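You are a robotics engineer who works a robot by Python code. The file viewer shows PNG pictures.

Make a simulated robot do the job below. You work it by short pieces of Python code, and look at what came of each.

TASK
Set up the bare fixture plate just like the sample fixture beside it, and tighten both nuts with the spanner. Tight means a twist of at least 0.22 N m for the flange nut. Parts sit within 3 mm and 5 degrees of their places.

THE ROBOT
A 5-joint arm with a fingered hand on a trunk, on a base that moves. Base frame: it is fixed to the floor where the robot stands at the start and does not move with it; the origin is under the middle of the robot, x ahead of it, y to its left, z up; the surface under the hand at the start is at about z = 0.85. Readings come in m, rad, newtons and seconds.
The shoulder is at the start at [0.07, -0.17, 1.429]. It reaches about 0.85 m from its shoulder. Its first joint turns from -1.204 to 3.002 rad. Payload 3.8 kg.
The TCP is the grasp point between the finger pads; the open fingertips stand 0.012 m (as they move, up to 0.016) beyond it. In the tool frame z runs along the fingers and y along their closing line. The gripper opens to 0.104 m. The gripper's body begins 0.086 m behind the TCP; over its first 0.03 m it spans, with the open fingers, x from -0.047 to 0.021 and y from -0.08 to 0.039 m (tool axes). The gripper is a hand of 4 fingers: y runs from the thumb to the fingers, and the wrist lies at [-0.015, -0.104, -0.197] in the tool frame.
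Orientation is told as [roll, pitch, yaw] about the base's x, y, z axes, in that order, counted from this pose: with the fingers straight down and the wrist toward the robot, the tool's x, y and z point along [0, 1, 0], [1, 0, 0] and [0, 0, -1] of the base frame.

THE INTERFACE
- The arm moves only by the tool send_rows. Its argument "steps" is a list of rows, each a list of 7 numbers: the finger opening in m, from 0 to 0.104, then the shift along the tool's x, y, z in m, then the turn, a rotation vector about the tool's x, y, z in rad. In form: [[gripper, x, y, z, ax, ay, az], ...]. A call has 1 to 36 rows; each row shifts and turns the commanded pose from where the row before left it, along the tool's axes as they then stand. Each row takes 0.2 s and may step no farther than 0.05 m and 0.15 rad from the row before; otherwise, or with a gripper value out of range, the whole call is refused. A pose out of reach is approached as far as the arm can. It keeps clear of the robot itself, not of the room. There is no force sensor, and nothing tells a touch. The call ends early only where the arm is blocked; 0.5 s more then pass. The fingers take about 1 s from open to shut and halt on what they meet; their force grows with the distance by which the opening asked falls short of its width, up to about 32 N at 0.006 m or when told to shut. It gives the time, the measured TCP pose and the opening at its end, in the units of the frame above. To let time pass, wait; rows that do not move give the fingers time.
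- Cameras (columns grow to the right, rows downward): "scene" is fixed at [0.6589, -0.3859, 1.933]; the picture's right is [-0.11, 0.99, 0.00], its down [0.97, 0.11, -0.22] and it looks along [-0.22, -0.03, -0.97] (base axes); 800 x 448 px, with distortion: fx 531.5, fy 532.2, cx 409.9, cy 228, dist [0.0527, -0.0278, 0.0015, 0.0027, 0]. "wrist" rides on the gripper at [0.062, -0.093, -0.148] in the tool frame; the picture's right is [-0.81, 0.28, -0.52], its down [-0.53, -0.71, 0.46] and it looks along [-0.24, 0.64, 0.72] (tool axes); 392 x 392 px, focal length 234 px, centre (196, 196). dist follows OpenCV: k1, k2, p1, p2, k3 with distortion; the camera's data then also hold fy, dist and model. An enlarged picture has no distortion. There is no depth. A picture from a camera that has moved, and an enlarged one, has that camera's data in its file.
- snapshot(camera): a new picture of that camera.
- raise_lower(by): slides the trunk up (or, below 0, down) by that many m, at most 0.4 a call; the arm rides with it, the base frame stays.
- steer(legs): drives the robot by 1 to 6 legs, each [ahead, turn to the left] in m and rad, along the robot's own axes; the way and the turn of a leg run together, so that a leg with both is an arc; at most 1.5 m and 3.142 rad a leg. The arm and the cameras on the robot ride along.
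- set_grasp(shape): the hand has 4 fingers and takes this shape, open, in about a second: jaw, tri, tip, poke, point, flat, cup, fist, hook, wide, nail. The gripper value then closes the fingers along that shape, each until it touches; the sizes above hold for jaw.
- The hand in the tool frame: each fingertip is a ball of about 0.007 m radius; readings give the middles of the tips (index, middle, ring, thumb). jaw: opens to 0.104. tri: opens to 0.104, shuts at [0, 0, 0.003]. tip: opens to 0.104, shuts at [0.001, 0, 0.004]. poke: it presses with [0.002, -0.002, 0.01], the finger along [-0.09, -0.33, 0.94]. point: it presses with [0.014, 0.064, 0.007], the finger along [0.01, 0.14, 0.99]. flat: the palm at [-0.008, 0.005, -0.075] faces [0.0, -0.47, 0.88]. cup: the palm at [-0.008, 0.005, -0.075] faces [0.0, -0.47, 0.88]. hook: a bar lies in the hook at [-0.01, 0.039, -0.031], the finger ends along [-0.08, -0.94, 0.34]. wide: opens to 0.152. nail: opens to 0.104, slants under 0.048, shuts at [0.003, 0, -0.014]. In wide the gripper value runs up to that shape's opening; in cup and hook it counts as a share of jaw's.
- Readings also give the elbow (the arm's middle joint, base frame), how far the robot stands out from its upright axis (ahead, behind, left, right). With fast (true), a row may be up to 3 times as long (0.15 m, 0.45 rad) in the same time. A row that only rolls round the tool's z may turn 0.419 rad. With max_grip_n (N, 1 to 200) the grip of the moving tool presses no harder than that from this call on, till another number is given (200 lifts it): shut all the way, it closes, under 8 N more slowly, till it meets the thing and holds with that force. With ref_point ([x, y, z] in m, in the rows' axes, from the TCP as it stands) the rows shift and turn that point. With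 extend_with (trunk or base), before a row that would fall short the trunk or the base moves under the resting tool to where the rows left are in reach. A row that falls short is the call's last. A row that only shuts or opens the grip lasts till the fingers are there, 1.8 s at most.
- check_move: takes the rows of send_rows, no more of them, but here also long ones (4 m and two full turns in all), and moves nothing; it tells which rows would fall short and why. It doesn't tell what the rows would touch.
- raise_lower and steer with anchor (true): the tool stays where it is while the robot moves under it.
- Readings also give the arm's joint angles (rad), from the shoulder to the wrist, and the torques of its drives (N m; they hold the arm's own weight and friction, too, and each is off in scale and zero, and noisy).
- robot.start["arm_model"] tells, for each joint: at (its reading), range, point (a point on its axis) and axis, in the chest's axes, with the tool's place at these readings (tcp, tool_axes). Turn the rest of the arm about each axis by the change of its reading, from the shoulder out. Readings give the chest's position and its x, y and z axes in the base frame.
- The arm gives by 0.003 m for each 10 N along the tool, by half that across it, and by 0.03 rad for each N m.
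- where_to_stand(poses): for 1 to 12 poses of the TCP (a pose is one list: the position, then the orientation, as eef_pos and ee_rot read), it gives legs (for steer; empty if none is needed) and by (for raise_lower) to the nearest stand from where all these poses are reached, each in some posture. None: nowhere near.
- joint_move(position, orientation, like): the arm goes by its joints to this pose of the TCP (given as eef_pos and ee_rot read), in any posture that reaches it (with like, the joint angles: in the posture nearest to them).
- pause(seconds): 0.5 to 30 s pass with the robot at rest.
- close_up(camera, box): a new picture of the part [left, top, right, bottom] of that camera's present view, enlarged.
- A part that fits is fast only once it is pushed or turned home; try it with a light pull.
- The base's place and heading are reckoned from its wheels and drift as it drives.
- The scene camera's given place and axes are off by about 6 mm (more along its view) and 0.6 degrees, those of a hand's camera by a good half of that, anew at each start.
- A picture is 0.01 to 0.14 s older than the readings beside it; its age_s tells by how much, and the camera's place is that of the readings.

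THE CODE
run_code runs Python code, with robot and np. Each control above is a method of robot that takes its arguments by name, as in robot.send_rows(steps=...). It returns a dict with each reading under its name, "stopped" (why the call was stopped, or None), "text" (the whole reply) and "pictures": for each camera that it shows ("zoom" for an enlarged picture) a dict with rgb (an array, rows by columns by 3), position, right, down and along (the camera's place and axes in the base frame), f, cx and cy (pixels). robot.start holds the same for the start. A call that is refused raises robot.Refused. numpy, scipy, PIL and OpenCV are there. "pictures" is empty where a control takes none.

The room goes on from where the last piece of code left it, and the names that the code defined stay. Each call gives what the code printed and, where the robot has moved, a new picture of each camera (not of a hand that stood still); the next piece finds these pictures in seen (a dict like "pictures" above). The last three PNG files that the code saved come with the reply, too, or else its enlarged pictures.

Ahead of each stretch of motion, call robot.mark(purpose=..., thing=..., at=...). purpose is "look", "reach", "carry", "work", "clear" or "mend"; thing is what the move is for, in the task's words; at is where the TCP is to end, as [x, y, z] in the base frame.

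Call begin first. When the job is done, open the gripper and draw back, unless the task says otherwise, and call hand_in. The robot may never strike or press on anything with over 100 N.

Request:
begin()

```text
The code runs in /workdir/runs/start0.
time: 0.0
eef_pos: [0.3502, -0.5622, 0.9803]
ee_rot: [-0.001, -0.001, -0.001]
opening: 0.1035
shape: jaw
fingertips: [[0.006, 0.0577, 0.0033], [-0.0112, 0.0588, 0.0043], [-0.0284, 0.0585, 0.0007], [0.0003, -0.0588, 0.0022]]
joint angles: [-0.925, 1.545, 0.0, 1.436, 0.0, 0.134, 1.545]
joint torques: [4.11, 9.51, 0.0, -0.84, -0.04, 0.07, 0.08]
elbow: [0.0806, -0.5123, 1.4023]
trunk travel left (down, up): [-0.882, 0.058]
robot x, y, heading: [-0.0017, 0.0032, 0.001]
stands out: [0.427, 0.272, 0.309, 0.616]
chest position: [0.0001, -0.0006, 1.4285]
chest axes: [[1.0, 0.0, 0.0], [0.0, 1.0, 0.0003], [0.0, -0.0003, 1.0]]
at 0 s; pictures: scene, wrist
```

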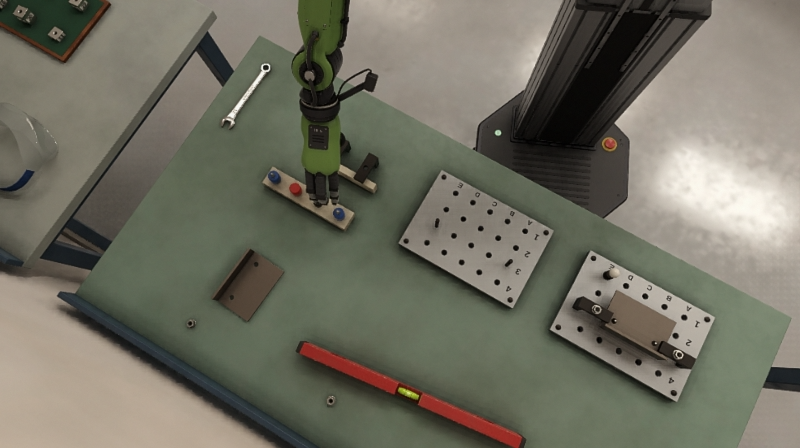

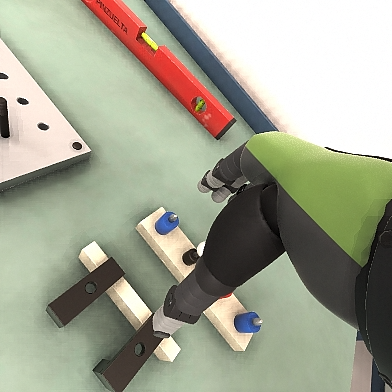

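```python
import json
from PIL import Image
print(robot.start.keys())
for k,v in robot.start.items():
    if k not in('pictures','text'): print(k,v)
for k,v in robot.start['pictures'].items():
    print(k,{a:b for a,b in v.items() if a!='rgb'})
r=robot.close_up(camera='scene',box=[540,240,730,410]); print(r['text']); Image.fromarray(r['pictures']['zoom']['rgb']).save('a.png')
print({a:b for a,b in r['pictures']['zoom'].items() if a!='rgb'}, r['pictures']['zoom']['rgb'].shape)
r=robot.close_up(camera='scene',box=[385,155,565,320]); Image.fromarray(r['pictures']['zoom']['rgb']).save('b.png')
r=robot.close_up(camera='scene',box=[245,120,395,250]); Image.fromarray(r['pictures']['zoom']['rgb']).save('c.png')
```

```text
dict_keys(['stopped', 'text', 'time', 'eef_pos', 'ee_rot', 'opening', 'shape', 'fingertips', 'joint angles', 'joint torques', 'elbow', 'trunk travel left (down, up)', 'robot x, y, heading', 'stands out', 'chest position', 'chest axes', 'pictures', 'arm_model'])
stopped None
time 0.0
eef_pos [0.3502, -0.5622, 0.9803]
ee_rot [-0.001, -0.001, -0.001]
opening 0.1035
shape jaw
fingertips [[0.006, 0.0577, 0.0033], [-0.0112, 0.0588, 0.0043], [-0.0284, 0.0585, 0.0007], [0.0003, -0.0588, 0.0022]]
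joint angles [-0.925, 1.545, 0.0, 1.436, 0.0, 0.134, 1.545]
joint torques [4.11, 9.51, 0.0, -0.84, -0.04, 0.07, 0.08]
elbow [0.0806, -0.5123, 1.4023]
trunk travel left (down, up) [-0.882, 0.058]
robot x, y, heading [-0.0017, 0.0032, 0.001]
stands out [0.427, 0.272, 0.309, 0.616]
chest position [0.0001, -0.0006, 1.4285]
chest axes [[1.0, 0.0, 0.0], [0.0, 1.0, 0.0003], [0.0, -0.0003, 1.0]]
arm_model {'at': [-0.92502, 1.54462, 0.0, 1.43658, 0.0, 0.13422, 1.54462], 'range': [[-1.15192, 2.96706], [-0.40143, 2.56563], [0.0, 0.0], [0.03491, 2.51327], [0.0, 0.0], [-2.00713, 2.00713], [-3.00197, 3.00197]], 'point': [[0.07, -0.1, 0.0001], [0.07, -0.1691, 0.0001], [0.0678, -0.271, -0.0015], [0.0807, -0.5086, -0.0288], [0.1316, -0.5501, -0.0981], [0.246, -0.5759, -0.251], [0.2791, -0.5759, -0.2949]], 'axis': [[0.0, -1.0, 0.0003], [-0.6019, 0.0003, 0.7986], [0.0, 0.0, 0.0], [0.7983, -0.026, 0.6017], [0.0, 0.0, 0.0], [0.7983, -0.026, 0.6017], [0.6019, -0.0002, -0.7986]], 'slides': [False, False, False, False, False, False, False], 'tcp': [0.3504, -0.5609, -0.4483], 'tool_axes': [[-0.0001, 1.0, -0.0002], [1.0, 0.0001, 0.0001], [0.0001, -0.0002, -1.0]]}
scene {'position': array([ 0.6589, -0.3859,  1.933 ]), 'right': array([-0.1121,  0.9937,  0.    ]), 'down': array([ 0.9685,  0.1093, -0.2238]), 'along': array([-0.2224, -0.0251, -0.9746]), 'f': 531.5, 'cx': 409.9, 'cy': 228.0, 'fy': 532.2, 'dist': array([ 0.0527, -0.0278,  0.0015,  0.0027,  0.    ]), 'model': 'radial', 'age_s': 0.072}
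wrist {'position': array([ 0.259 , -0.4989,  1.1278]), 'right': array([ 0.2734, -0.8108,  0.5176]), 'down': array([-0.7129, -0.5321, -0.4568]), 'along': array([ 0.6458, -0.2441, -0.7235]), 'f': 234.0, 'cx': 196.0, 'cy': 196.0, 'age_s': 0.035}
2.66 times; it has an f, cx and cy of its own
{'position': array([ 0.6589, -0.3859,  1.933 ]), 'right': array([-0.1121,  0.9937,  0.    ]), 'down': array([ 0.9685,  0.1093, -0.2238]), 'along': array([-0.2224, -0.0251, -0.9746]), 'f': 1415.4, 'cx': -189.1, 'cy': -30.7, 'age_s': 0.072} (448, 800, 3)
at 0 s; pictures: a.png, b.png, c.png
```

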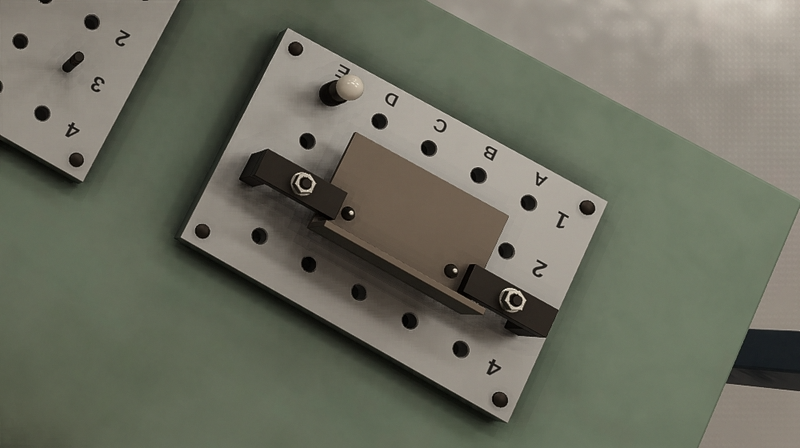

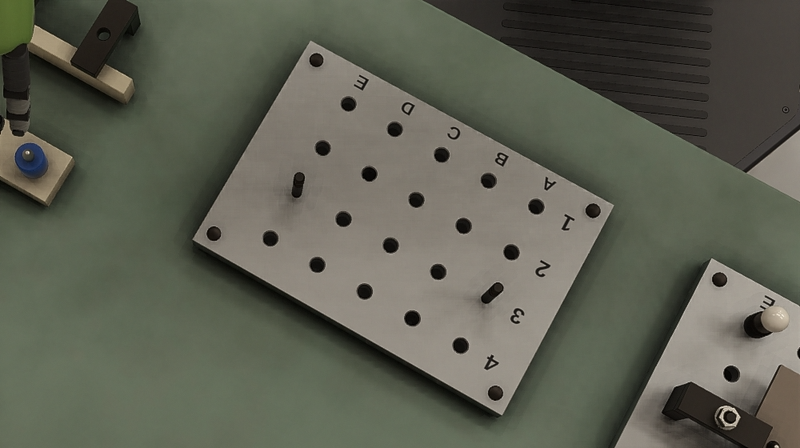

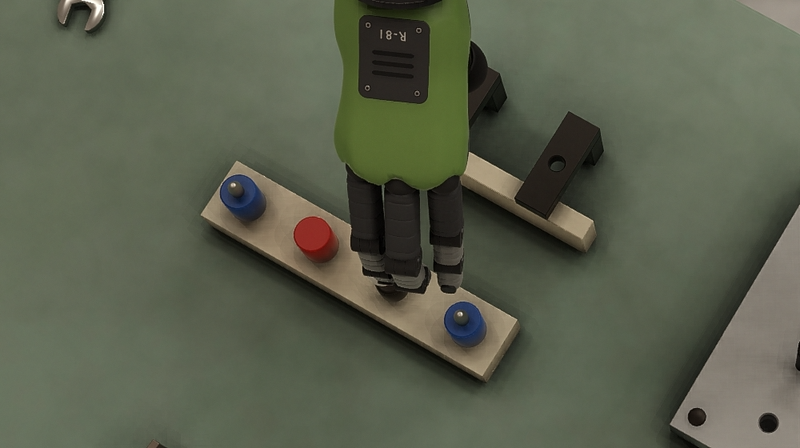

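```python
def zoom(cam,box,name):
    r=robot.close_up(camera=cam,box=box); p=r['pictures']['zoom']; Image.fromarray(p['rgb']).save(name); return p
Z={}
Z['s1']=zoom('scene',[565,255,665,330],'a.png')
Z['s2']=zoom('scene',[620,310,720,385],'b.png')
Z['s3']=zoom('scene',[180,240,300,335],'c.png')
```

```text
at 0 s; pictures: a.png, b.png, c.png
```

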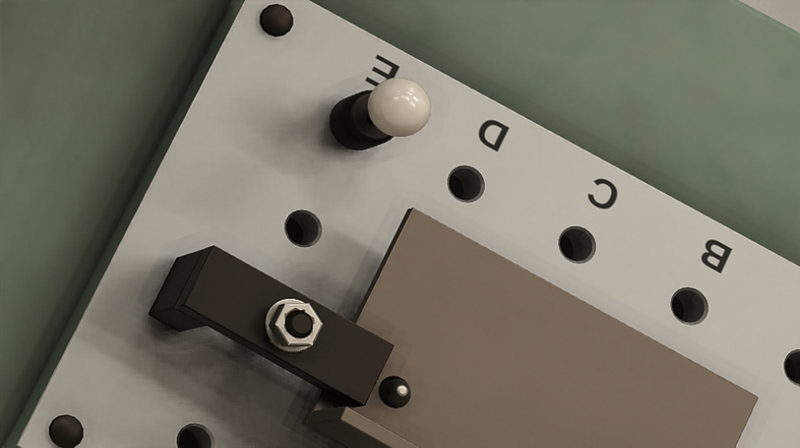

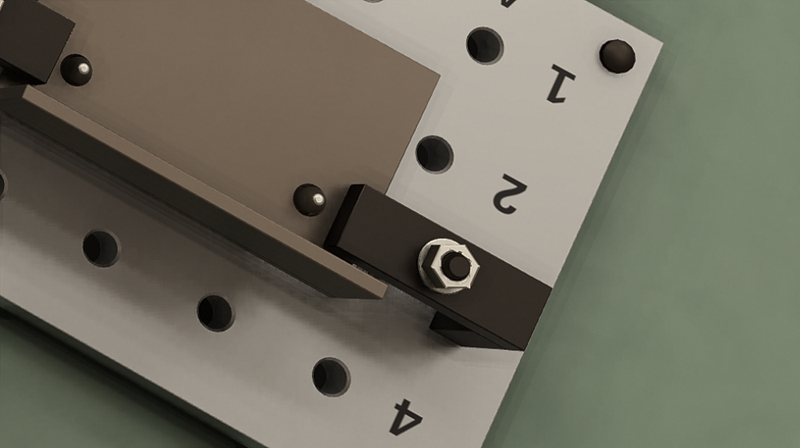

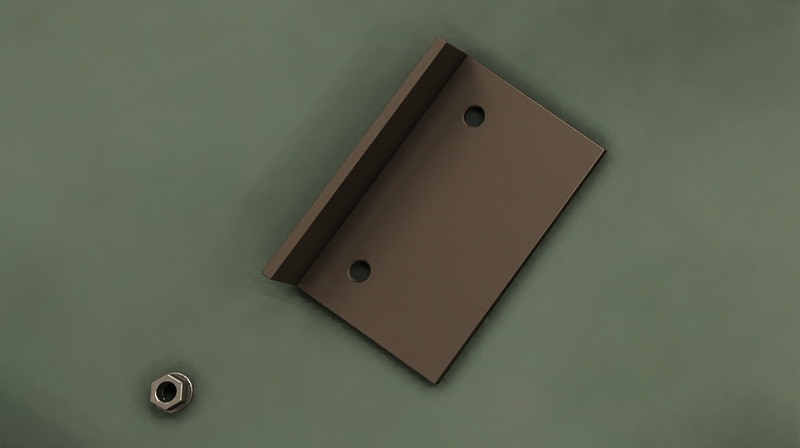

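```python
Z['sp']=zoom('scene',[200,55,290,135],'a.png')
Z['n2']=zoom('scene',[300,375,360,425],'b.png')
Z['w']=zoom('wrist',[30,190,280,392],'c.png')
```

```text
at 0 s; pictures: a.png, b.png, c.png
```

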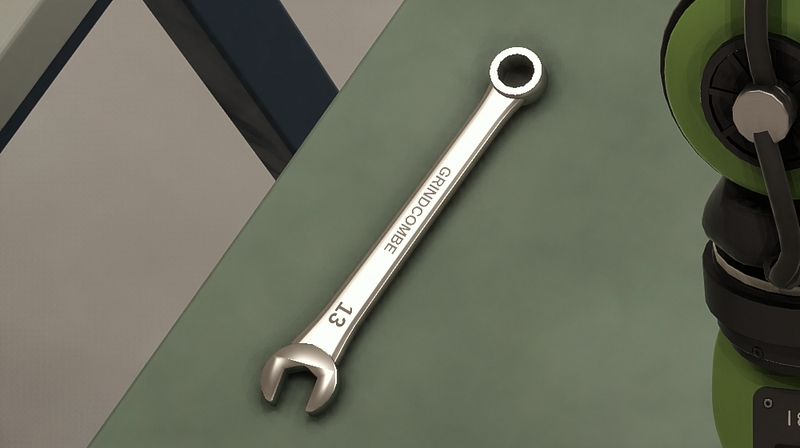

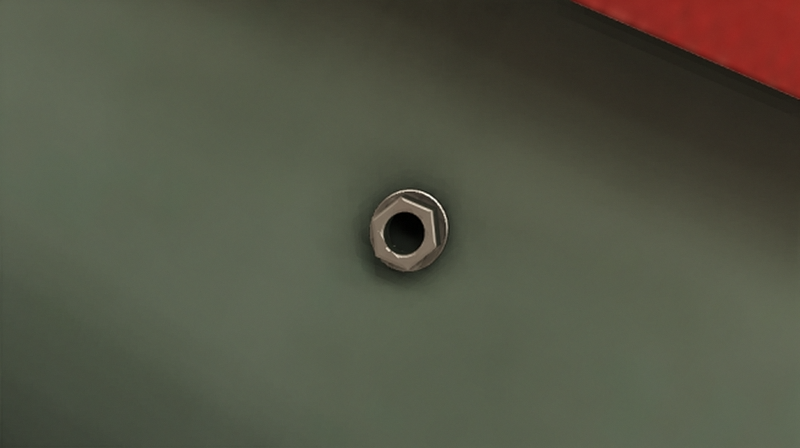

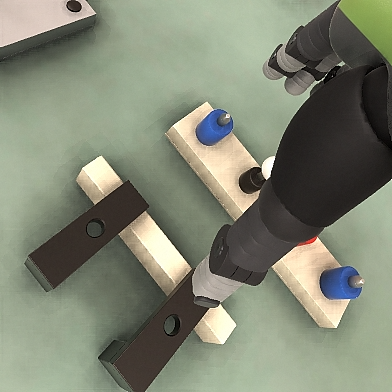

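```python
import cv2, time
from scipy.spatial.transform import Rotation as Rot
from scipy.optimize import least_squares
np.set_printoptions(precision=4,suppress=True,linewidth=160)
def camR(p): 
    M=np.array([p['right'],p['down'],p['along']],float)
    u,_,vt=np.linalg.svd(M); return u@vt
def Kd(p):
    K=np.array([[p['f'],0,p['cx']],[0,p.get('fy',p['f']),p['cy']],[0,0,1.]])
    d=np.array(p.get('dist',np.zeros(5)),float); return K,d
def ray(p,uv):
    K,d=Kd(p); x=cv2.undistortPoints(np.array(uv,float).reshape(-1,1,2),K,d).reshape(-1,2)
    v=np.c_[x,np.ones(len(x))]@camR(p); return v/np.linalg.norm(v,axis=1)[:,None]
def bp(p,uv,z):
    v=ray(p,uv); o=np.array(p['position']); P=o+v*((z-o[2])/v[:,2])[:,None]; return P if len(P)>1 else P[0]
def proj(p,P):
    K,d=Kd(p); X=(np.array(P,float).reshape(-1,3)-p['position'])@camR(p).T
    uv=cv2.projectPoints(X,np.zeros(3),np.zeros(3),K,d)[0].reshape(-1,2); return uv if len(uv)>1 else uv[0]
S0=robot.start['pictures']['scene']; W0=robot.start['pictures']['wrist']
for n,uv,z in [('table corner',(260,37),.85),('tc2',(790,320),.85),('tc3',(75,295),.85),('plate',(444,170),.865),('plate',(553,230),.865),('plate',(513,307),.865),('plate',(399,243),.865),
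  ('samp',(591,251),.865),('samp',(715,318),.865),('samp',(676,402),.865),('samp',(550,331),.865),('blue1',(339,214),.88),('red',(295,188),.88),('blue2',(274,177),.88),('clamp1',(367,166),.88),('bracket',(250,285),.855),('nut1',(191,323),.855),('nut2',(331,400),.855),('ring',(266,68),.855),('open',(227,124),.855),('level',(300,347),.87),('level',(523,442),.87)]:
    print(n,bp(S0,uv,z))
import inspect
print([m for m in dir(robot) if not m.startswith('_')])
r=robot.check_move(steps=[[0.1,0.1,0,0,0,0,0]]); print(r['text'])
r=robot.check_move(steps=[[0.1,0,0.1,0,0,0,0]]); print(r['text'])
r=robot.check_move(steps=[[0.1,0,0,0.08,0,0,0]]); print(r['text'])
r=robot.check_move(steps=[[0.1,0,0,0,0,0,0.5]]); print(r['text'])
r=robot.check_move(steps=[[0.1,0,0,0,0,0,-0.5]]); print(r['text']); print(r)
```

```text
table corner [ 0.0097 -0.8009  0.85  ]
tc2 [0.5115 0.3479 0.85  ]
tc3 [ 0.6234 -1.067   0.85  ]
plate [ 0.2823 -0.3559  0.865 ]
plate [ 0.3864 -0.1217  0.865 ]
plate [ 0.5519 -0.1922  0.865 ]
plate [ 0.449  -0.4321  0.865 ]
samp [ 0.4214 -0.0438  0.865 ]
samp [0.5268 0.1971 0.865 ]
samp [0.6926 0.1219 0.865 ]
samp [ 0.5899 -0.1176  0.865 ]
blue1 [ 0.4057 -0.5604  0.88  ]
red [ 0.361  -0.6585  0.88  ]
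blue2 [ 0.3424 -0.7055  0.88  ]
clamp1 [ 0.2968 -0.517   0.88  ]
bracket [ 0.5665 -0.7223  0.855 ]
nut1 [ 0.6533 -0.8243  0.855 ]
nut2 [ 0.7671 -0.527   0.855 ]
ring [ 0.0865 -0.7728  0.855 ]
open [ 0.2276 -0.834   0.855 ]
level [ 0.6758 -0.5993  0.87  ]
level [ 0.7975 -0.1593  0.87  ]
['Refused', 'start']
would fall short: row 1 (row 1: the arm can't take that pose from this posture; short by 0.09 m and 0.0 rad; no clear posture reaches the last pose from here; it does with the tool turned by [0.192, 0.192, 0.0] rad about the base axes; with extend_with the robot looks for a place from which the rows are in reach)
fingertips at the last pose, as now bent (base frame): [[0.408, -0.455, 0.978], [0.409, -0.472, 0.977], [0.409, -0.489, 0.981], [0.291, -0.461, 0.979]]
would fall short: row 1 (row 1: the arm can't take that pose from this posture; short by 0.099 m and 0.0 rad; no clear posture reaches the last pose from here; it does with the base 0.1 m ahead and 0.0 to the left; it does with the tool turned by [-0.367, -0.367, 0.0] rad about the base axes; with extend_with the robot looks for a place from which the rows are in reach)
fingertips at the last pose, as now bent (base frame): [[0.508, -0.555, 0.978], [0.509, -0.572, 0.977], [0.509, -0.589, 0.981], [0.391, -0.561, 0.979]]
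would fall short: row 1 (row 1: the arm can't take that pose from this posture; short by 0.079 m and 0.0 rad; no clear posture reaches the last pose from here; with extend_with the robot looks for a place from which the rows are in reach)
fingertips at the last pose, as now bent (base frame): [[0.408, -0.555, 0.898], [0.409, -0.572, 0.897], [0.409, -0.589, 0.901], [0.291, -0.561, 0.899]]
would fall short: row 1 (row 1: the arm can't take that pose from this posture; short by 0.002 m and 0.436 rad; no clear posture reaches the last pose from here; it does with the tool turned by [0.244, 0.07, 0.0] rad about the base axes; with extend_with the robot looks for a place from which the rows are in reach)
fingertips at the last pose, as now bent (base frame): [[0.404, -0.584, 0.978], [0.397, -0.599, 0.977], [0.389, -0.614, 0.981], [0.299, -0.533, 0.979]]
would fall short: row 1 (row 1: the arm can't take that pose from this posture; short by 0.002 m and 0.436 rad; no clear posture reaches the last pose from here; it does with the tool turned by [-0.227, -0.122, 0.0] rad about the base axes; with extend_with the robot looks for a place from which the rows are in reach)
fingertips at the last pose, as now bent (base frame): [[0.398, -0.528, 0.978], [0.408, -0.543, 0.977], [0.416, -0.557, 0.981], [0.299, -0.59, 0.979]]
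{'stopped': None, 'text': "would fall short: row 1 (row 1: the arm can't take that pose from this posture; short by 0.002 m and 0.436 rad; no clear posture reaches the last pose from here; it does with the tool turned by [-0.227, -0.122, 0.0] rad about the base axes; with extend_with the robot looks for a place from which the rows are in reach)\nfingertips at the last pose, as now bent (base frame): [[0.398, -0.528, 0.978], [0.408, -0.543, 0.977], [0.416, -0.557, 0.981], [0.299, -0.59, 0.979]]", 'would fall short': "row 1 (row 1: the arm can't take that pose from this posture; short by 0.002 m and 0.436 rad; no clear posture reaches the last pose from here; it does with the tool turned by [-0.227, -0.122, 0.0] rad about the base axes; with extend_with the robot looks for a place from which the rows are in reach)", 'fingertips at the last pose, as now bent (base frame)': [[0.398, -0.528, 0.978], [0.408, -0.543, 0.977], [0.416, -0.557, 0.981], [0.299, -0.59, 0.979]], 'pictures': {}}
at 0 s; pictures: scene, wrist
```

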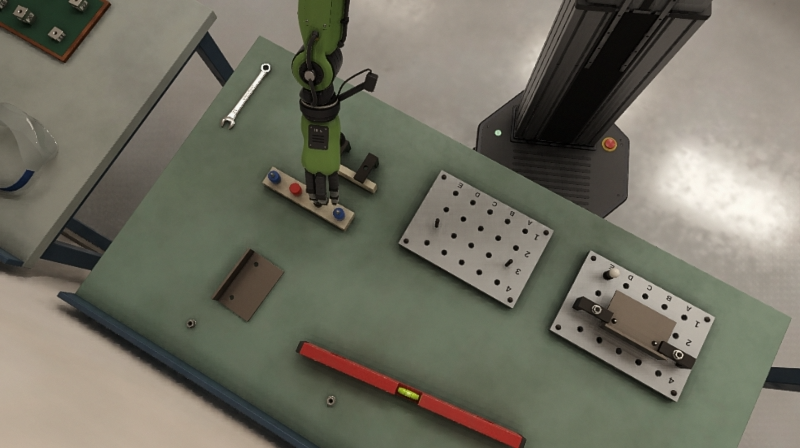

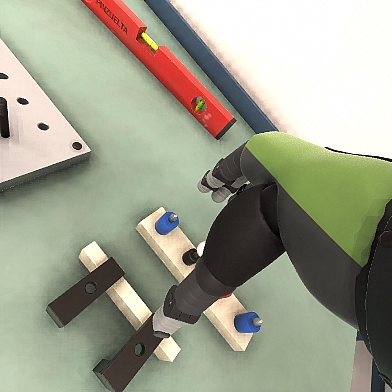

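```python
AM=robot.start['arm_model']
JI=[0,1,3,5,6]
q_at=np.array(AM['at'])[JI]; PT=np.array(AM['point'])[JI]; AX=np.array(AM['axis'])[JI]; AX/=np.linalg.norm(AX,axis=1)[:,None]
RNG=np.array(AM['range'])[JI]
TCP0=np.array(AM['tcp']); RT0=np.array(AM['tool_axes']).T; u,_,vt=np.linalg.svd(RT0); RT0=u@vt
RD=np.array([[0,1,0],[1,0,0],[0,0,-1.]]).T
def rv(a): return Rot.from_rotvec(a).as_matrix()
def rpy2R(e): return Rot.from_euler('xyz',e).as_matrix()@RD
def R2rpy(R): return Rot.from_matrix(R@RD.T).as_euler('xyz')
def rod(a,t):
    K=np.array([[0,-a[2],a[1]],[a[2],0,-a[0]],[-a[1],a[0],0]]); return np.eye(3)+np.sin(t)*K+(1-np.cos(t))*K@K
def fkc(q,full=False):
    R=np.eye(3); t=np.zeros(3); pts=[];axs=[]
    for i in range(5):
        pts.append(R@PT[i]+t); axs.append(R@AX[i])
        Ri=rod(AX[i],q[i]-q_at[i]); t=R@(PT[i]-Ri@PT[i])+t; R=R@Ri
    if full: return R@TCP0+t,R@RT0,np.array(pts),np.array(axs)
    return R@TCP0+t,R@RT0
for d in [0.005,0.01,0.02,0.04]:
  for ax in range(3):
    for s in (1,-1):
        row=[0.1,0,0,0,0,0,0]; row[1+ax]=s*d
        r=robot.check_move(steps=[row]); print(row, r['text'].split('\n')[0][:200])
```

```text
[0.1, 0.005, 0, 0, 0, 0, 0] every row is in reach
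[0.1, -0.005, 0, 0, 0, 0, 0] every row is in reach
[0.1, 0, 0.005, 0, 0, 0, 0] would fall short: row 1 (row 1: the arm can't take that pose from this posture; short by 0.003 m and 0.0 rad; no clear posture reaches the last pose from here; with extend_with the robot looks for a p
[0.1, 0, -0.005, 0, 0, 0, 0] would fall short: row 1 (row 1: the arm can't take that pose from this posture; short by 0.003 m and 0.0 rad; no clear posture reaches the last pose from here; it does with the tool turned by [0.192, 
[0.1, 0, 0, 0.005, 0, 0, 0] would fall short: row 1 (row 1: the arm can't take that pose from this posture; short by 0.004 m and 0.0 rad; no clear posture reaches the last pose from here; it does with the tool turned by [-0.524,
[0.1, 0, 0, -0.005, 0, 0, 0] would fall short: row 1 (row 1: the arm can't take that pose from this posture; short by 0.004 m and 0.0 rad; no clear posture reaches the last pose from here; it does with the tool turned by [0.192, 
[0.1, 0.01, 0, 0, 0, 0, 0] every row is in reach
[0.1, -0.01, 0, 0, 0, 0, 0] every row is in reach
[0.1, 0, 0.01, 0, 0, 0, 0] would fall short: row 1 (row 1: the arm can't take that pose from this posture; short by 0.008 m and 0.0 rad; no clear posture reaches the last pose from here; it does with the tool turned by [-0.262,
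[0.1, 0, -0.01, 0, 0, 0, 0] would fall short: row 1 (row 1: the arm can't take that pose from this posture; short by 0.008 m and 0.0 rad; no clear posture reaches the last pose from here; it does with the tool turned by [0.192, 
[0.1, 0, 0, 0.01, 0, 0, 0] would fall short: row 1 (row 1: the arm can't take that pose from this posture; short by 0.009 m and 0.0 rad; no clear posture reaches the last pose from here; it does with the tool turned by [-0.192,
[0.1, 0, 0, -0.01, 0, 0, 0] would fall short: row 1 (row 1: the arm can't take that pose from this posture; short by 0.01 m and 0.0 rad; no clear posture reaches the last pose from here; with extend_with the robot looks for a pl
[0.1, 0.02, 0, 0, 0, 0, 0] would fall short: row 1 (row 1: the arm can't take that pose from this posture; short by 0.011 m and 0.0 rad; no clear posture reaches the last pose from here; it does with the tool turned by [-0.524,
[0.1, -0.02, 0, 0, 0, 0, 0] would fall short: row 1 (row 1: the arm can't take that pose from this posture; short by 0.011 m and 0.0 rad; no clear posture reaches the last pose from here; it does with the tool turned by [-0.524,
[0.1, 0, 0.02, 0, 0, 0, 0] would fall short: row 1 (row 1: the arm can't take that pose from this posture; short by 0.018 m and 0.0 rad; no clear posture reaches the last pose from here; it does with the tool turned by [-0.192,
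[0.1, 0, -0.02, 0, 0, 0, 0] would fall short: row 1 (row 1: the arm can't take that pose from this posture; short by 0.018 m and 0.0 rad; no clear posture reaches the last pose from here; with extend_with the robot looks for a p
[0.1, 0, 0, 0.02, 0, 0, 0] would fall short: row 1 (row 1: the arm can't take that pose from this posture; short by 0.019 m and 0.0 rad; no clear posture reaches the last pose from here; with extend_with the robot looks for a p
[0.1, 0, 0, -0.02, 0, 0, 0] would fall short: row 1 (row 1: the arm can't take that pose from this posture; short by 0.02 m and 0.0 rad; no clear posture reaches the last pose from here; it does with the tool turned by [0.367, -
[0.1, 0.04, 0, 0, 0, 0, 0] would fall short: row 1 (row 1: the arm can't take that pose from this posture; short by 0.031 m and 0.0 rad; no clear posture reaches the last pose from here; it does with the tool turned by [-0.524,
[0.1, -0.04, 0, 0, 0, 0, 0] would fall short: row 1 (row 1: the arm can't take that pose from this posture; short by 0.031 m and 0.0 rad; no clear posture reaches the last pose from here; it does with the tool turned by [-0.262,
[0.1, 0, 0.04, 0, 0, 0, 0] would fall short: row 1 (row 1: the arm can't take that pose from this posture; short by 0.038 m and 0.0 rad; no clear posture reaches the last pose from here; with extend_with the robot looks for a p
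[0.1, 0, -0.04, 0, 0, 0, 0] would fall short: row 1 (row 1: the arm can't take that pose from this posture; short by 0.038 m and 0.0 rad; no clear posture reaches the last pose from here; it does with the tool turned by [0.192, 
[0.1, 0, 0, 0.04, 0, 0, 0] would fall short: row 1 (row 1: the arm can't take that pose from this posture; short by 0.039 m and 0.0 rad; no clear posture reaches the last pose from here; it does with the tool turned by [-0.192,
[0.1, 0, 0, -0.04, 0, 0, 0] would fall short: row 1 (row 1: the arm can't take that pose from this posture; short by 0.04 m and 0.0 rad; no clear posture reaches the last pose from here; it does with the base -0.2 m ahead and 0.
at 0 s; pictures: scene, wrist
```

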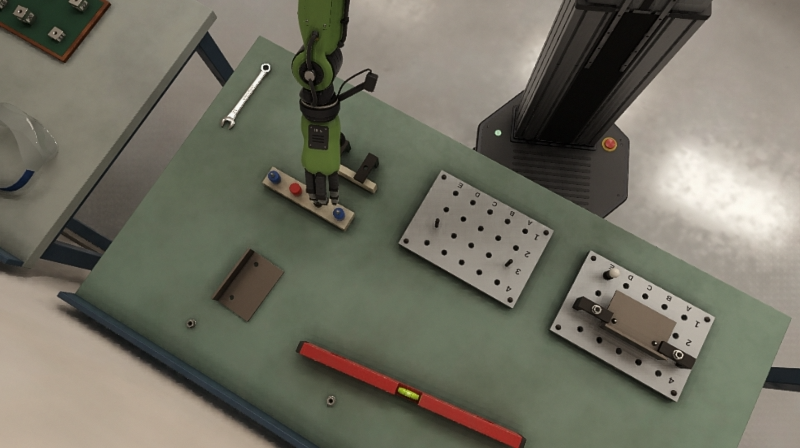

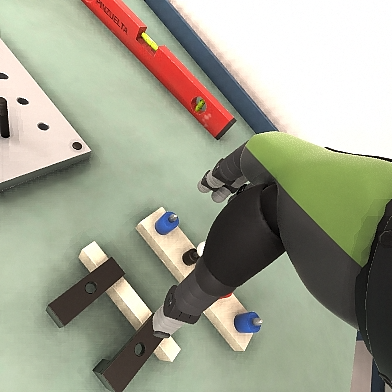

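```python
def ik6(pxy,R,q0,z0=-0.4):
    # chest-frame xy and orientation fixed, z free
    def f(x):
        p,Rr=fkc(x); return np.r_[p[:2]-pxy,0.3*Rot.from_matrix(Rr@R.T).as_rotvec()]
    s=least_squares(f,np.clip(q0,RNG[:,0]+1e-3,RNG[:,1]-1e-3),bounds=(RNG[:,0],RNG[:,1]),xtol=1e-10,max_nfev=60)
    return s.x,fkc(s.x)[0][2],np.linalg.norm(s.fun)
rng=np.random.default_rng(0)
def allsol(pxy,R,n=8):
    out=[]
    for i in range(n):
        q0=rng.uniform(RNG[:,0],RNG[:,1])
        q,z,e=ik6(pxy,R,q0)
        if e<1e-5 and not any(np.abs(q-o[0]).max()<1e-2 for o in out): out.append((q,z))
    return out
t=time.time()
for name,xy in [('plate',(0.44,-0.29)),('rack',(0.37,-0.63)),('bracket',(0.566,-0.72)),('nut2',(0.767,-0.527)),('nut1',(.653,-.824)),('spanner',(0.16,-0.80))]:
    print(name)
    for yaw in range(-120,121,20):
        s=allsol(np.array(xy),rpy2R([0,0,np.radians(yaw)]),6)
        if s: print('  ',yaw,[(q.round(2).tolist(),round(z,3)) for q,z in s])
print(time.time()-t)
```

```text
plate
   -20 [([-0.13, 0.28, 1.6, -0.87, 0.47], np.float64(-0.582))]
   0 [([-0.92, 2.33, 2.24, -0.67, 2.33], np.float64(-0.336))]
   40 [([-0.78, 2.14, 2.04, 0.0, 1.6], np.float64(-0.313))]
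   60 [([-0.07, 2.55, 1.49, 1.29, 1.96], np.float64(0.107))]
   80 [([-0.73, 2.3, 1.81, 0.68, 1.19], np.float64(-0.255))]
   100 [([-0.7, 2.42, 1.69, 1.0, 0.99], np.float64(-0.209))]
   120 [([-0.8, 2.55, 1.59, 1.18, 0.71], np.float64(-0.21))]
rack
   -120 [([0.37, 0.69, 0.71, -1.32, 1.76], np.float64(-0.542))]
   -100 [([0.26, 0.67, 0.73, -1.04, 1.55], np.float64(-0.58))]
   -80 [([0.29, 0.64, 0.49, -0.61, 1.26], np.float64(-0.624))]
   -20 [([-0.97, 1.65, 1.31, 0.05, 1.94], np.float64(-0.421))]
   0 [([-0.93, 1.64, 1.17, 0.4, 1.64], np.float64(-0.399))]
   20 [([-0.93, 1.7, 1.01, 0.77, 1.42], np.float64(-0.359))]
   40 [([-0.95, 1.8, 0.82, 1.16, 1.23], np.float64(-0.299))]
   60 [([-0.97, 1.94, 0.54, 1.63, 1.06], np.float64(-0.2))]
bracket
nut2
nut1
spanner
   -120 [([1.17, 1.5, 0.92, -1.94, 0.71], np.float64(0.006))]
   -100 [([1.37, 1.48, 0.95, -1.89, 0.33], np.float64(0.033))]
   -80 [([1.61, 1.45, 0.92, -1.85, -0.06], np.float64(0.043))]
   -60 [([-1.13, 1.43, 0.83, 0.19, 2.35], np.float64(-0.427)), ([1.84, 1.42, 0.82, -1.84, -0.45], np.float64(0.034))]
   -40 [([-0.96, 1.37, 0.62, 0.54, 1.94], np.float64(-0.405)), ([2.03, 1.42, 0.66, -1.83, -0.81], np.float64(0.003))]
   -20 [([-0.92, 1.42, 0.35, 1.01, 1.7], np.float64(-0.331)), ([2.17, 1.47, 0.4, -1.76, -1.19], np.float64(-0.07))]
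8.889106512069702
at 0 s; pictures: none, as the robot has not moved
```

```python
try:
    import matplotlib; matplotlib.use('Agg'); import matplotlib.pyplot as plt; print('mpl ok')
except Exception as e: print(e)
from scipy.optimize import brentq
def wrap(a): return (a+np.pi)%(2*np.pi)-np.pi
A7T=RT0.T@AX[4]
print(A7T, RT0.T@(PT[3]-TCP0), RT0.T@(PT[4]-TCP0))
def R12(q1,q2): return rod(AX[0],q1-q_at[0])@rod(AX[1],q2-q_at[1])
def manifold(R,n1=80,n4=25):
    a7=R@A7T; out=[]
    # curve in (q1,q2): a7 . n = 0
    cand=[]
    for q1 in np.linspace(RNG[0,0],RNG[0,1],n1):
        b=rod(AX[0],q1-q_at[0]).T@a7; A=b@AX[2]; B=b@np.cross(AX[1],AX[2]); t0=np.arctan2(-A,B)
        for k in(-2,-1,0,1,2):
            q2=q_at[1]+t0+k*np.pi
            if RNG[1,0]<q2<RNG[1,1]: cand.append((q1,q2))
    for q2 in np.linspace(RNG[1,0],RNG[1,1],n1):
        n=rod(AX[1],q2-q_at[1])@AX[2]; k=AX[0]
        C=(a7@k)*(n@k); A=a7@n-C; B=a7@np.cross(k,n); h=np.hypot(A,B)
        if abs(C)<h:
            for s in(1,-1):
                q1=q_at[0]+wrap(np.arctan2(B,A)+s*np.arccos(-C/h))
                for qq in (q1,q1+2*np.pi):
                    if RNG[0,0]<qq<RNG[0,1]: cand.append((qq,q2))
    for q1,q2 in cand:
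        M=R12(q1,q2); b=M.T@a7
        th=np.arctan2(np.cross(AX[4],b)@AX[2],AX[4]@b)
        M2=M@rod(AX[2],th); D=M2.T@R@RT0.T; q7=wrap(q_at[4]+Rot.from_matrix(D).as_rotvec()@AX[4])
        if abs(q7)>3.0: continue
        for q4 in np.linspace(0.1,2.45,n4):
            q6=wrap(q_at[3]+th-(q4-q_at[2]))
            if abs(q6)<2.0:
                q=np.array([q1,q2,q4,q6,q7]); out.append(np.r_[q,fkc(q)[0]])
    return np.array(out)
t=time.time()
MF={y:manifold(rpy2R([0,0,np.radians(y)]),50,14) for y in range(-140,141,20)}
print(time.time()-t)
```

```text
No module named 'matplotlib'
[-0.0001  0.6018  0.7986] [-0.015  -0.1044 -0.1973] [-0.015  -0.0713 -0.1534]
1.0432546138763428
at 0 s; pictures: none, as the robot has not moved
```

```python
MF={y:manifold(rpy2R([0,0,np.radians(y)]),90,30) for y in range(-140,161,20)}
tiles=[]
for y,M in MF.items():
    im=np.full((330,330,3),255,np.uint8)
    def px(x,yy): return (int(120-yy*200),int(170-x*200))
    for g in np.arange(-1,1.01,0.2):
        cv2.line(im,px(g,-2),px(g,2),(220,220,220)); cv2.line(im,px(-2,g),px(2,g),(220,220,220))
    cv2.circle(im,px(0,0),4,(0,0,0),-1)
    for r_ in M[np.argsort(-M[:,7])]:
        if r_[7]>0.0: continue
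        c=cv2.applyColorMap(np.uint8([[np.clip(-r_[7]/0.85*255,0,255)]]),cv2.COLORMAP_JET)[0,0]
        cv2.circle(im,px(r_[5],r_[6]),2,tuple(int(v) for v in c[::-1]),-1)
    cv2.putText(im,str(y),(5,20),0,0.7,(0,0,0),2); cv2.rectangle(im,(0,0),(329,329),(0,0,0)); tiles.append(im)
Image.fromarray(np.vstack([np.hstack(tiles[i:i+4]) for i in range(0,16,4)])).save('a.png')
```

```text
at 0 s; pictures: a.png
```

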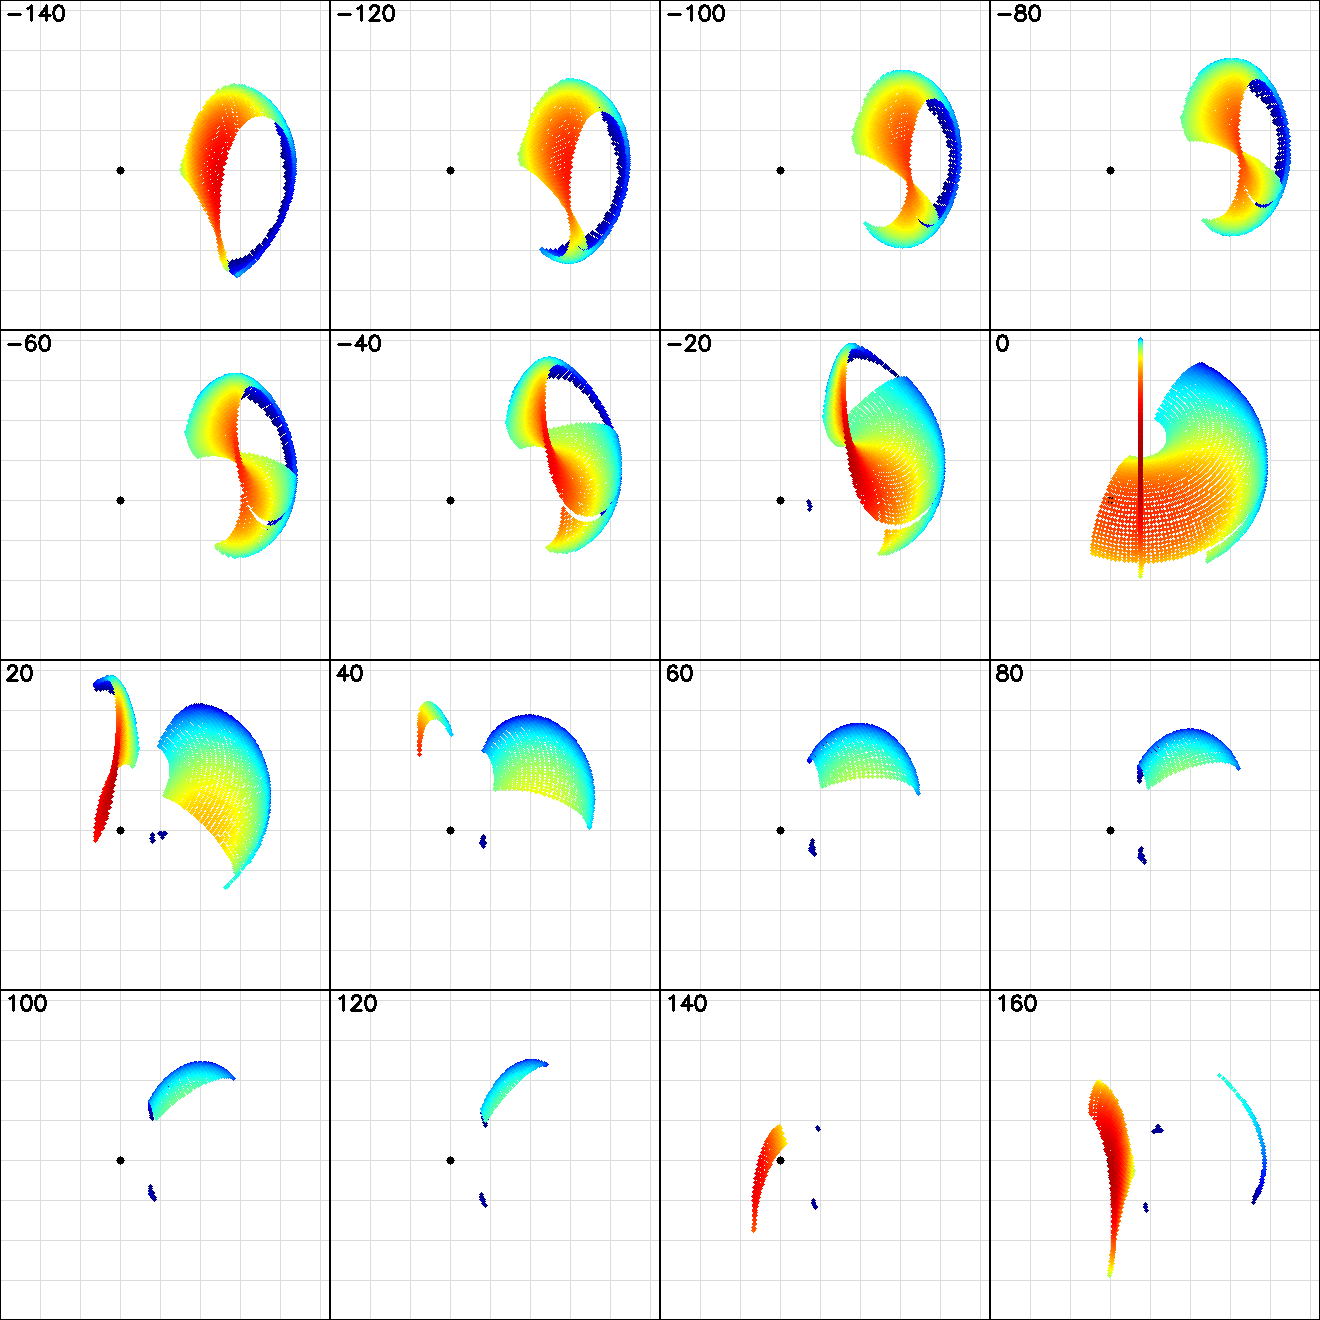

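```python
def zoomat(cam,P,mag=6,name=None,base=None):
    base=base or (S0 if cam=='scene' else None)
    if base is None: base=robot.snapshot(camera=cam)['pictures'][cam]
    u,v=proj(base,P); H,W=base['rgb'].shape[:2]; w,h=W/mag/2,H/mag/2
    u=np.clip(u,w,W-w); v=np.clip(v,h,H-h)
    p=robot.close_up(camera=cam,box=[float(u-w),float(v-h),float(u+w),float(v+h)])['pictures']['zoom']
    if name: Image.fromarray(p['rgb']).save(name)
    return p
def blobs(p,thr,amin,amax):
    g=cv2.cvtColor(p['rgb'],cv2.COLOR_RGB2GRAY); m=(g<thr).astype(np.uint8)
    cs,_=cv2.findContours(m,cv2.RETR_LIST,cv2.CHAIN_APPROX_NONE); out=[]
    for c in cs:
        a=cv2.contourArea(c)
        if amin<a<amax and len(c)>10:
            (x,y),(A,B),an=cv2.fitEllipse(c)
            if abs(np.pi*A*B/4-a)/a<0.04 and min(A,B)/max(A,B)>0.8: out.append((x,y,A,B))
    return np.array(out)
Zp=zoomat('scene',[0.417,-0.275,0.865],3.0,'a.png')
Zs=zoomat('scene',[0.558,0.04,0.865],2.9,'b.png')
for p in (Zp,Zs):
    b=blobs(p,85,100,600); print(len(b))
    P=bp(p,b[:,:2],0.865); print(np.c_[b,P[:,:2]])
```

```text
25
[[760.0753 440.6489  12.9939  13.803    0.5367  -0.0274]
 [501.0295 414.0563  15.7942  16.1231   0.5384  -0.1991]
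 [762.1701 392.9523  16.6372  17.9021   0.5049  -0.0271]
 [462.4749 361.5399  16.5552  17.3586   0.5064  -0.2272]
 [409.0476 331.5652  16.5796  17.4902   0.4902  -0.2645]
 [356.3054 301.8533  16.3185  17.1004   0.4741  -0.3016]
 [748.7076 288.7486  14.9233  16.1415   0.4354  -0.0386]
 [437.7071 280.1209  16.2825  17.0553   0.4531  -0.2481]
 [303.9548 272.219   16.4709  16.8148   0.4578  -0.3387]
 [518.6464 258.435   16.2686  17.1438   0.432   -0.1947]
 [385.1482 250.7173  16.3756  16.9453   0.4369  -0.2852]
 [252.     243.      16.6197  16.6197   0.4417  -0.3758]
 [189.666  237.8683  15.3317  15.6431   0.4429  -0.4184]
 [465.8367 229.1455  16.2181  16.9362   0.4157  -0.2318]
 [332.9997 221.7904  16.2356  16.7593   0.4208  -0.3224]
 [608.8993 212.5843  15.144   15.9119   0.3932  -0.1355]
 [545.9869 208.0355  16.0752  17.0024   0.3949  -0.1784]
 [413.4445 200.3082  16.2441  16.9692   0.3996  -0.269 ]
 [493.702  179.2134  16.0648  16.7835   0.3786  -0.2155]
 [361.5371 171.6606  15.7638  17.1185   0.3835  -0.3062]
 [441.3482 150.813   16.2628  16.6172   0.3625  -0.2528]
 [310.1693 143.1892  16.0872  16.2964   0.3673  -0.3433]
 [389.8719 122.3837  15.9492  16.4569   0.3462  -0.2898]
 [338.5602  94.4383  15.7136  16.0879   0.3301  -0.327 ]
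 [302.9719  46.1659  14.5889  14.9549   0.2978  -0.3551]]
17
[[518.7944 417.7192  15.4939  17.6794   0.6766   0.1176]
 [476.0804 362.5525  16.7729  18.6493   0.6443   0.0892]
 [536.3065 308.6226  12.6581  14.3122   0.6047   0.1289]
 [526.0643 254.3406  15.9151  17.7116   0.5696   0.122 ]
 [255.5421 238.2979  16.7327  18.0803   0.5794  -0.0599]
 [192.7909 233.1158  15.2511  16.2612   0.5807  -0.1023]
 [614.6511 207.2104  14.8247  17.2094   0.5312   0.1818]
 [550.4113 201.7013  15.7843  17.0953   0.5324   0.1384]
 [305.879  180.5951  12.3871  13.5012   0.5367  -0.0274]
 [304.5782 179.6613  21.8147  27.013    0.5362  -0.0283]
 [495.4599 171.6057  16.1148  17.0226   0.5161   0.1011]
 [ 54.423  154.6841  14.9229  15.5333   0.5384  -0.1992]
 [440.9458 141.952   15.6798  16.9959   0.5      0.0638]
 [307.8927 134.2743  16.1521  17.234    0.5049  -0.0271]
 [386.9683 112.3114  15.8741  17.121    0.4837   0.0265]
 [ 17.0691 103.8603  16.2854  16.739    0.5064  -0.2272]
 [294.6903  33.1177  14.5394  15.4086   0.4354  -0.0387]]
at 0 s; pictures: a.png, b.png
```

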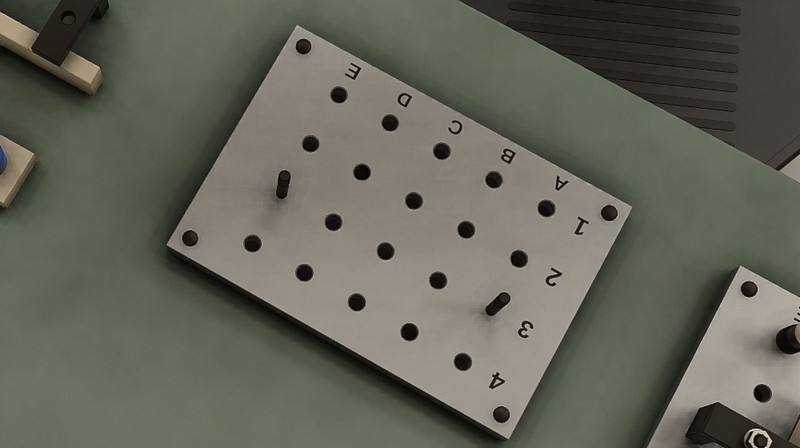

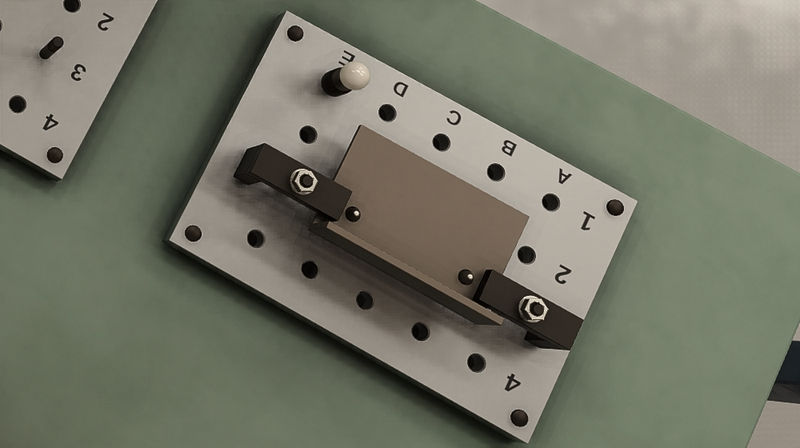

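```python
Z['studA']=zoomat('scene',[0.455,-0.21,0.89],10,'a.png')
Z['rack1']=zoomat('scene',[0.39,-0.585,0.88],8,'b.png')
Z['rack2']=zoomat('scene',[0.35,-0.68,0.88],8,'c.png')
for k in ('studA','rack1','rack2'): print({a:b for a,b in Z[k].items() if a in('f','cx','cy')})
```

```text
{'f': 5330.7, 'cx': -595.5, 'cy': -54.5}
{'f': 4258.2, 'cx': 1054.1, 'cy': 405.7}
{'f': 4264.6, 'cx': 1395.3, 'cy': 594.0}
at 0 s; pictures: a.png, b.png, c.png
```

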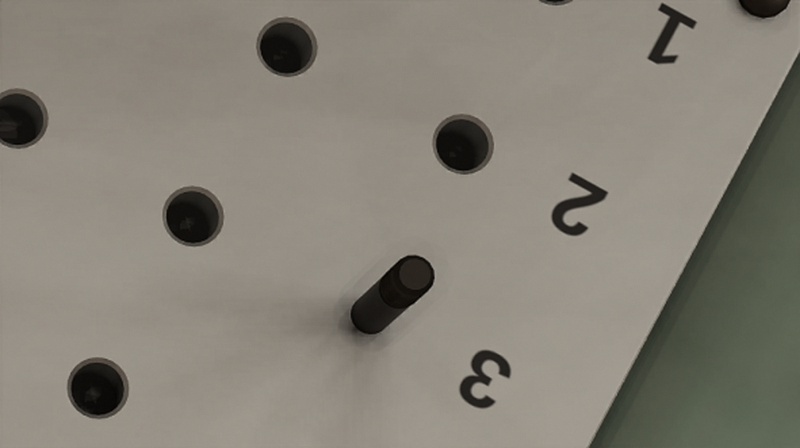

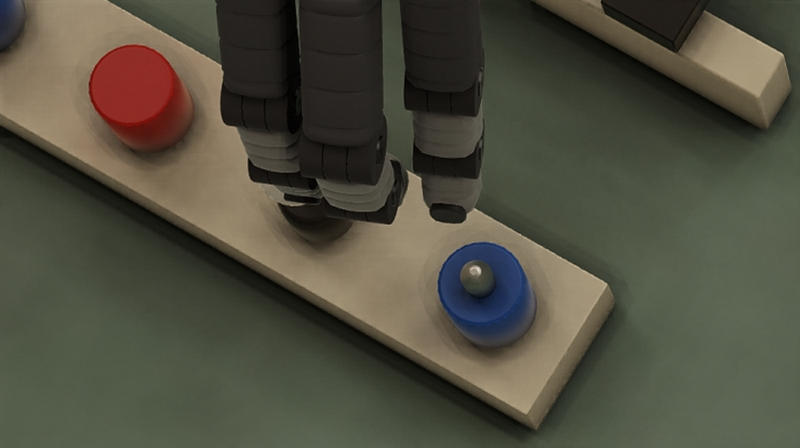

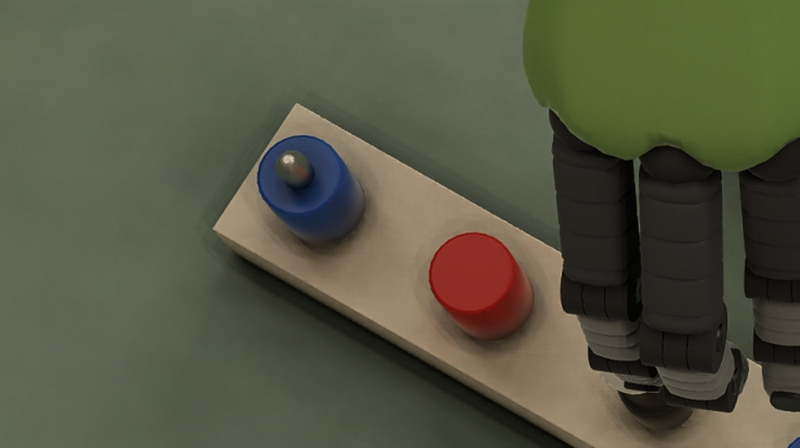

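```python
Z['w1']=zoom('wrist',[130,195,230,295],'a.png')
Z['w2']=zoom('wrist',[0,65,110,175],'b.png')
Z['w3']=zoom('wrist',[38,230,168,360],'c.png')
for k in ('w1','w2','w3'): print({a:b for a,b in Z[k].items() if a in('f','cx','cy')},Z[k]['rgb'].shape)
```

```text
{'f': 917.3, 'cx': 258.7, 'cy': 3.9} (392, 392, 3)
{'f': 833.9, 'cx': 698.5, 'cy': 466.8} (392, 392, 3)
{'f': 705.6, 'cx': 476.4, 'cy': -102.5} (392, 392, 3)
at 0 s; pictures: a.png, b.png, c.png
```

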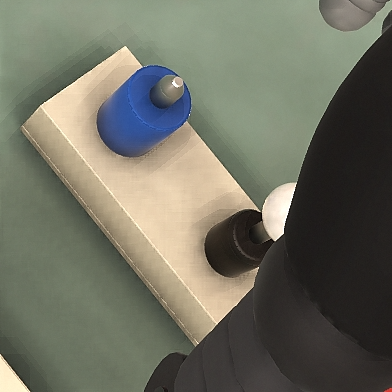

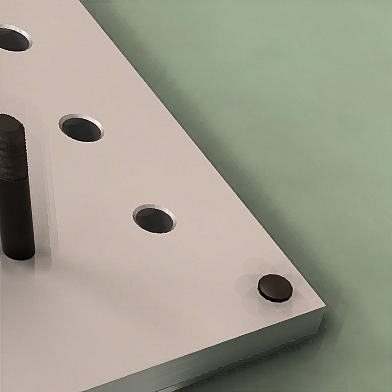

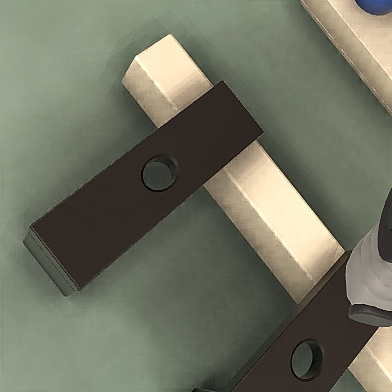

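```python
def tri(obs):
    A=np.zeros((3,3)); b=np.zeros(3)
    for p,uv in obs:
        v=ray(p,uv)[0]; M=np.eye(3)-np.outer(v,v); A+=M; b+=M@p['position']
    X=np.linalg.solve(A,b)
    return X,[round(float(np.linalg.norm(np.cross(ray(p,uv)[0],X-p['position']))),4) for p,uv in obs]
print('E4',tri([(Zp,(252,243)),(Z['w2'],(154,218))]))
print('D4',tri([(Zp,(303.95,272.2)),(Z['w2'],(81,127))]))
print('corner',tri([(Zp,(167,245)),(Z['w2'],(325,307))]))
print('stud top',tri([(Zp,(284,177)),(Z['w2'],(8,122))]))
print('bluetop',tri([(Z['rack1'],(481,284)),(Z['w1'],(161,95))]))
print('bluetip',tri([(Z['rack1'],(476,274)),(Z['w1'],(179,82))]))
print('rack corner',tri([(Z['rack1'],(607,284)),(Z['w1'],(41,106))]))
print('rack corner2',tri([(Z['rack1'],(531,414)),(Z['w1'],(126,46))]))
print('rack corner bottom',tri([(Z['rack1'],(615,301)),(Z['w1'],(21,127))]))
Z['cl']=zoomat('scene',[0.29,-0.53,0.88],8,'a.png')
Z['sa']=zoomat('scene',[0.61,0.105,0.92],12,'b.png')
Z['se']=zoomat('scene',[0.55,-0.04,0.92],12,'c.png')
```

```text
E4 (array([ 0.4442, -0.3768,  0.8753]), [0.001, 0.001])
D4 (array([ 0.4603, -0.3402,  0.8747]), [0.0012, 0.0012])
corner (array([ 0.4516, -0.4335,  0.8742]), [0.0008, 0.0008])
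stud top (array([ 0.4089, -0.3614,  0.9249]), [0.0013, 0.0013])
bluetop (array([ 0.4087, -0.5575,  0.9018]), [0.0008, 0.0008])
bluetip (array([ 0.4088, -0.5578,  0.9123]), [0.0004, 0.0004])
rack corner (array([ 0.3991, -0.5301,  0.8773]), [0.0003, 0.0003])
rack corner2 (array([ 0.4349, -0.5452,  0.8765]), [0.0001, 0.0001])
rack corner bottom (array([ 0.399 , -0.5299,  0.8595]), [0.0002, 0.0002])
at 0 s; pictures: a.png, b.png, c.png
```

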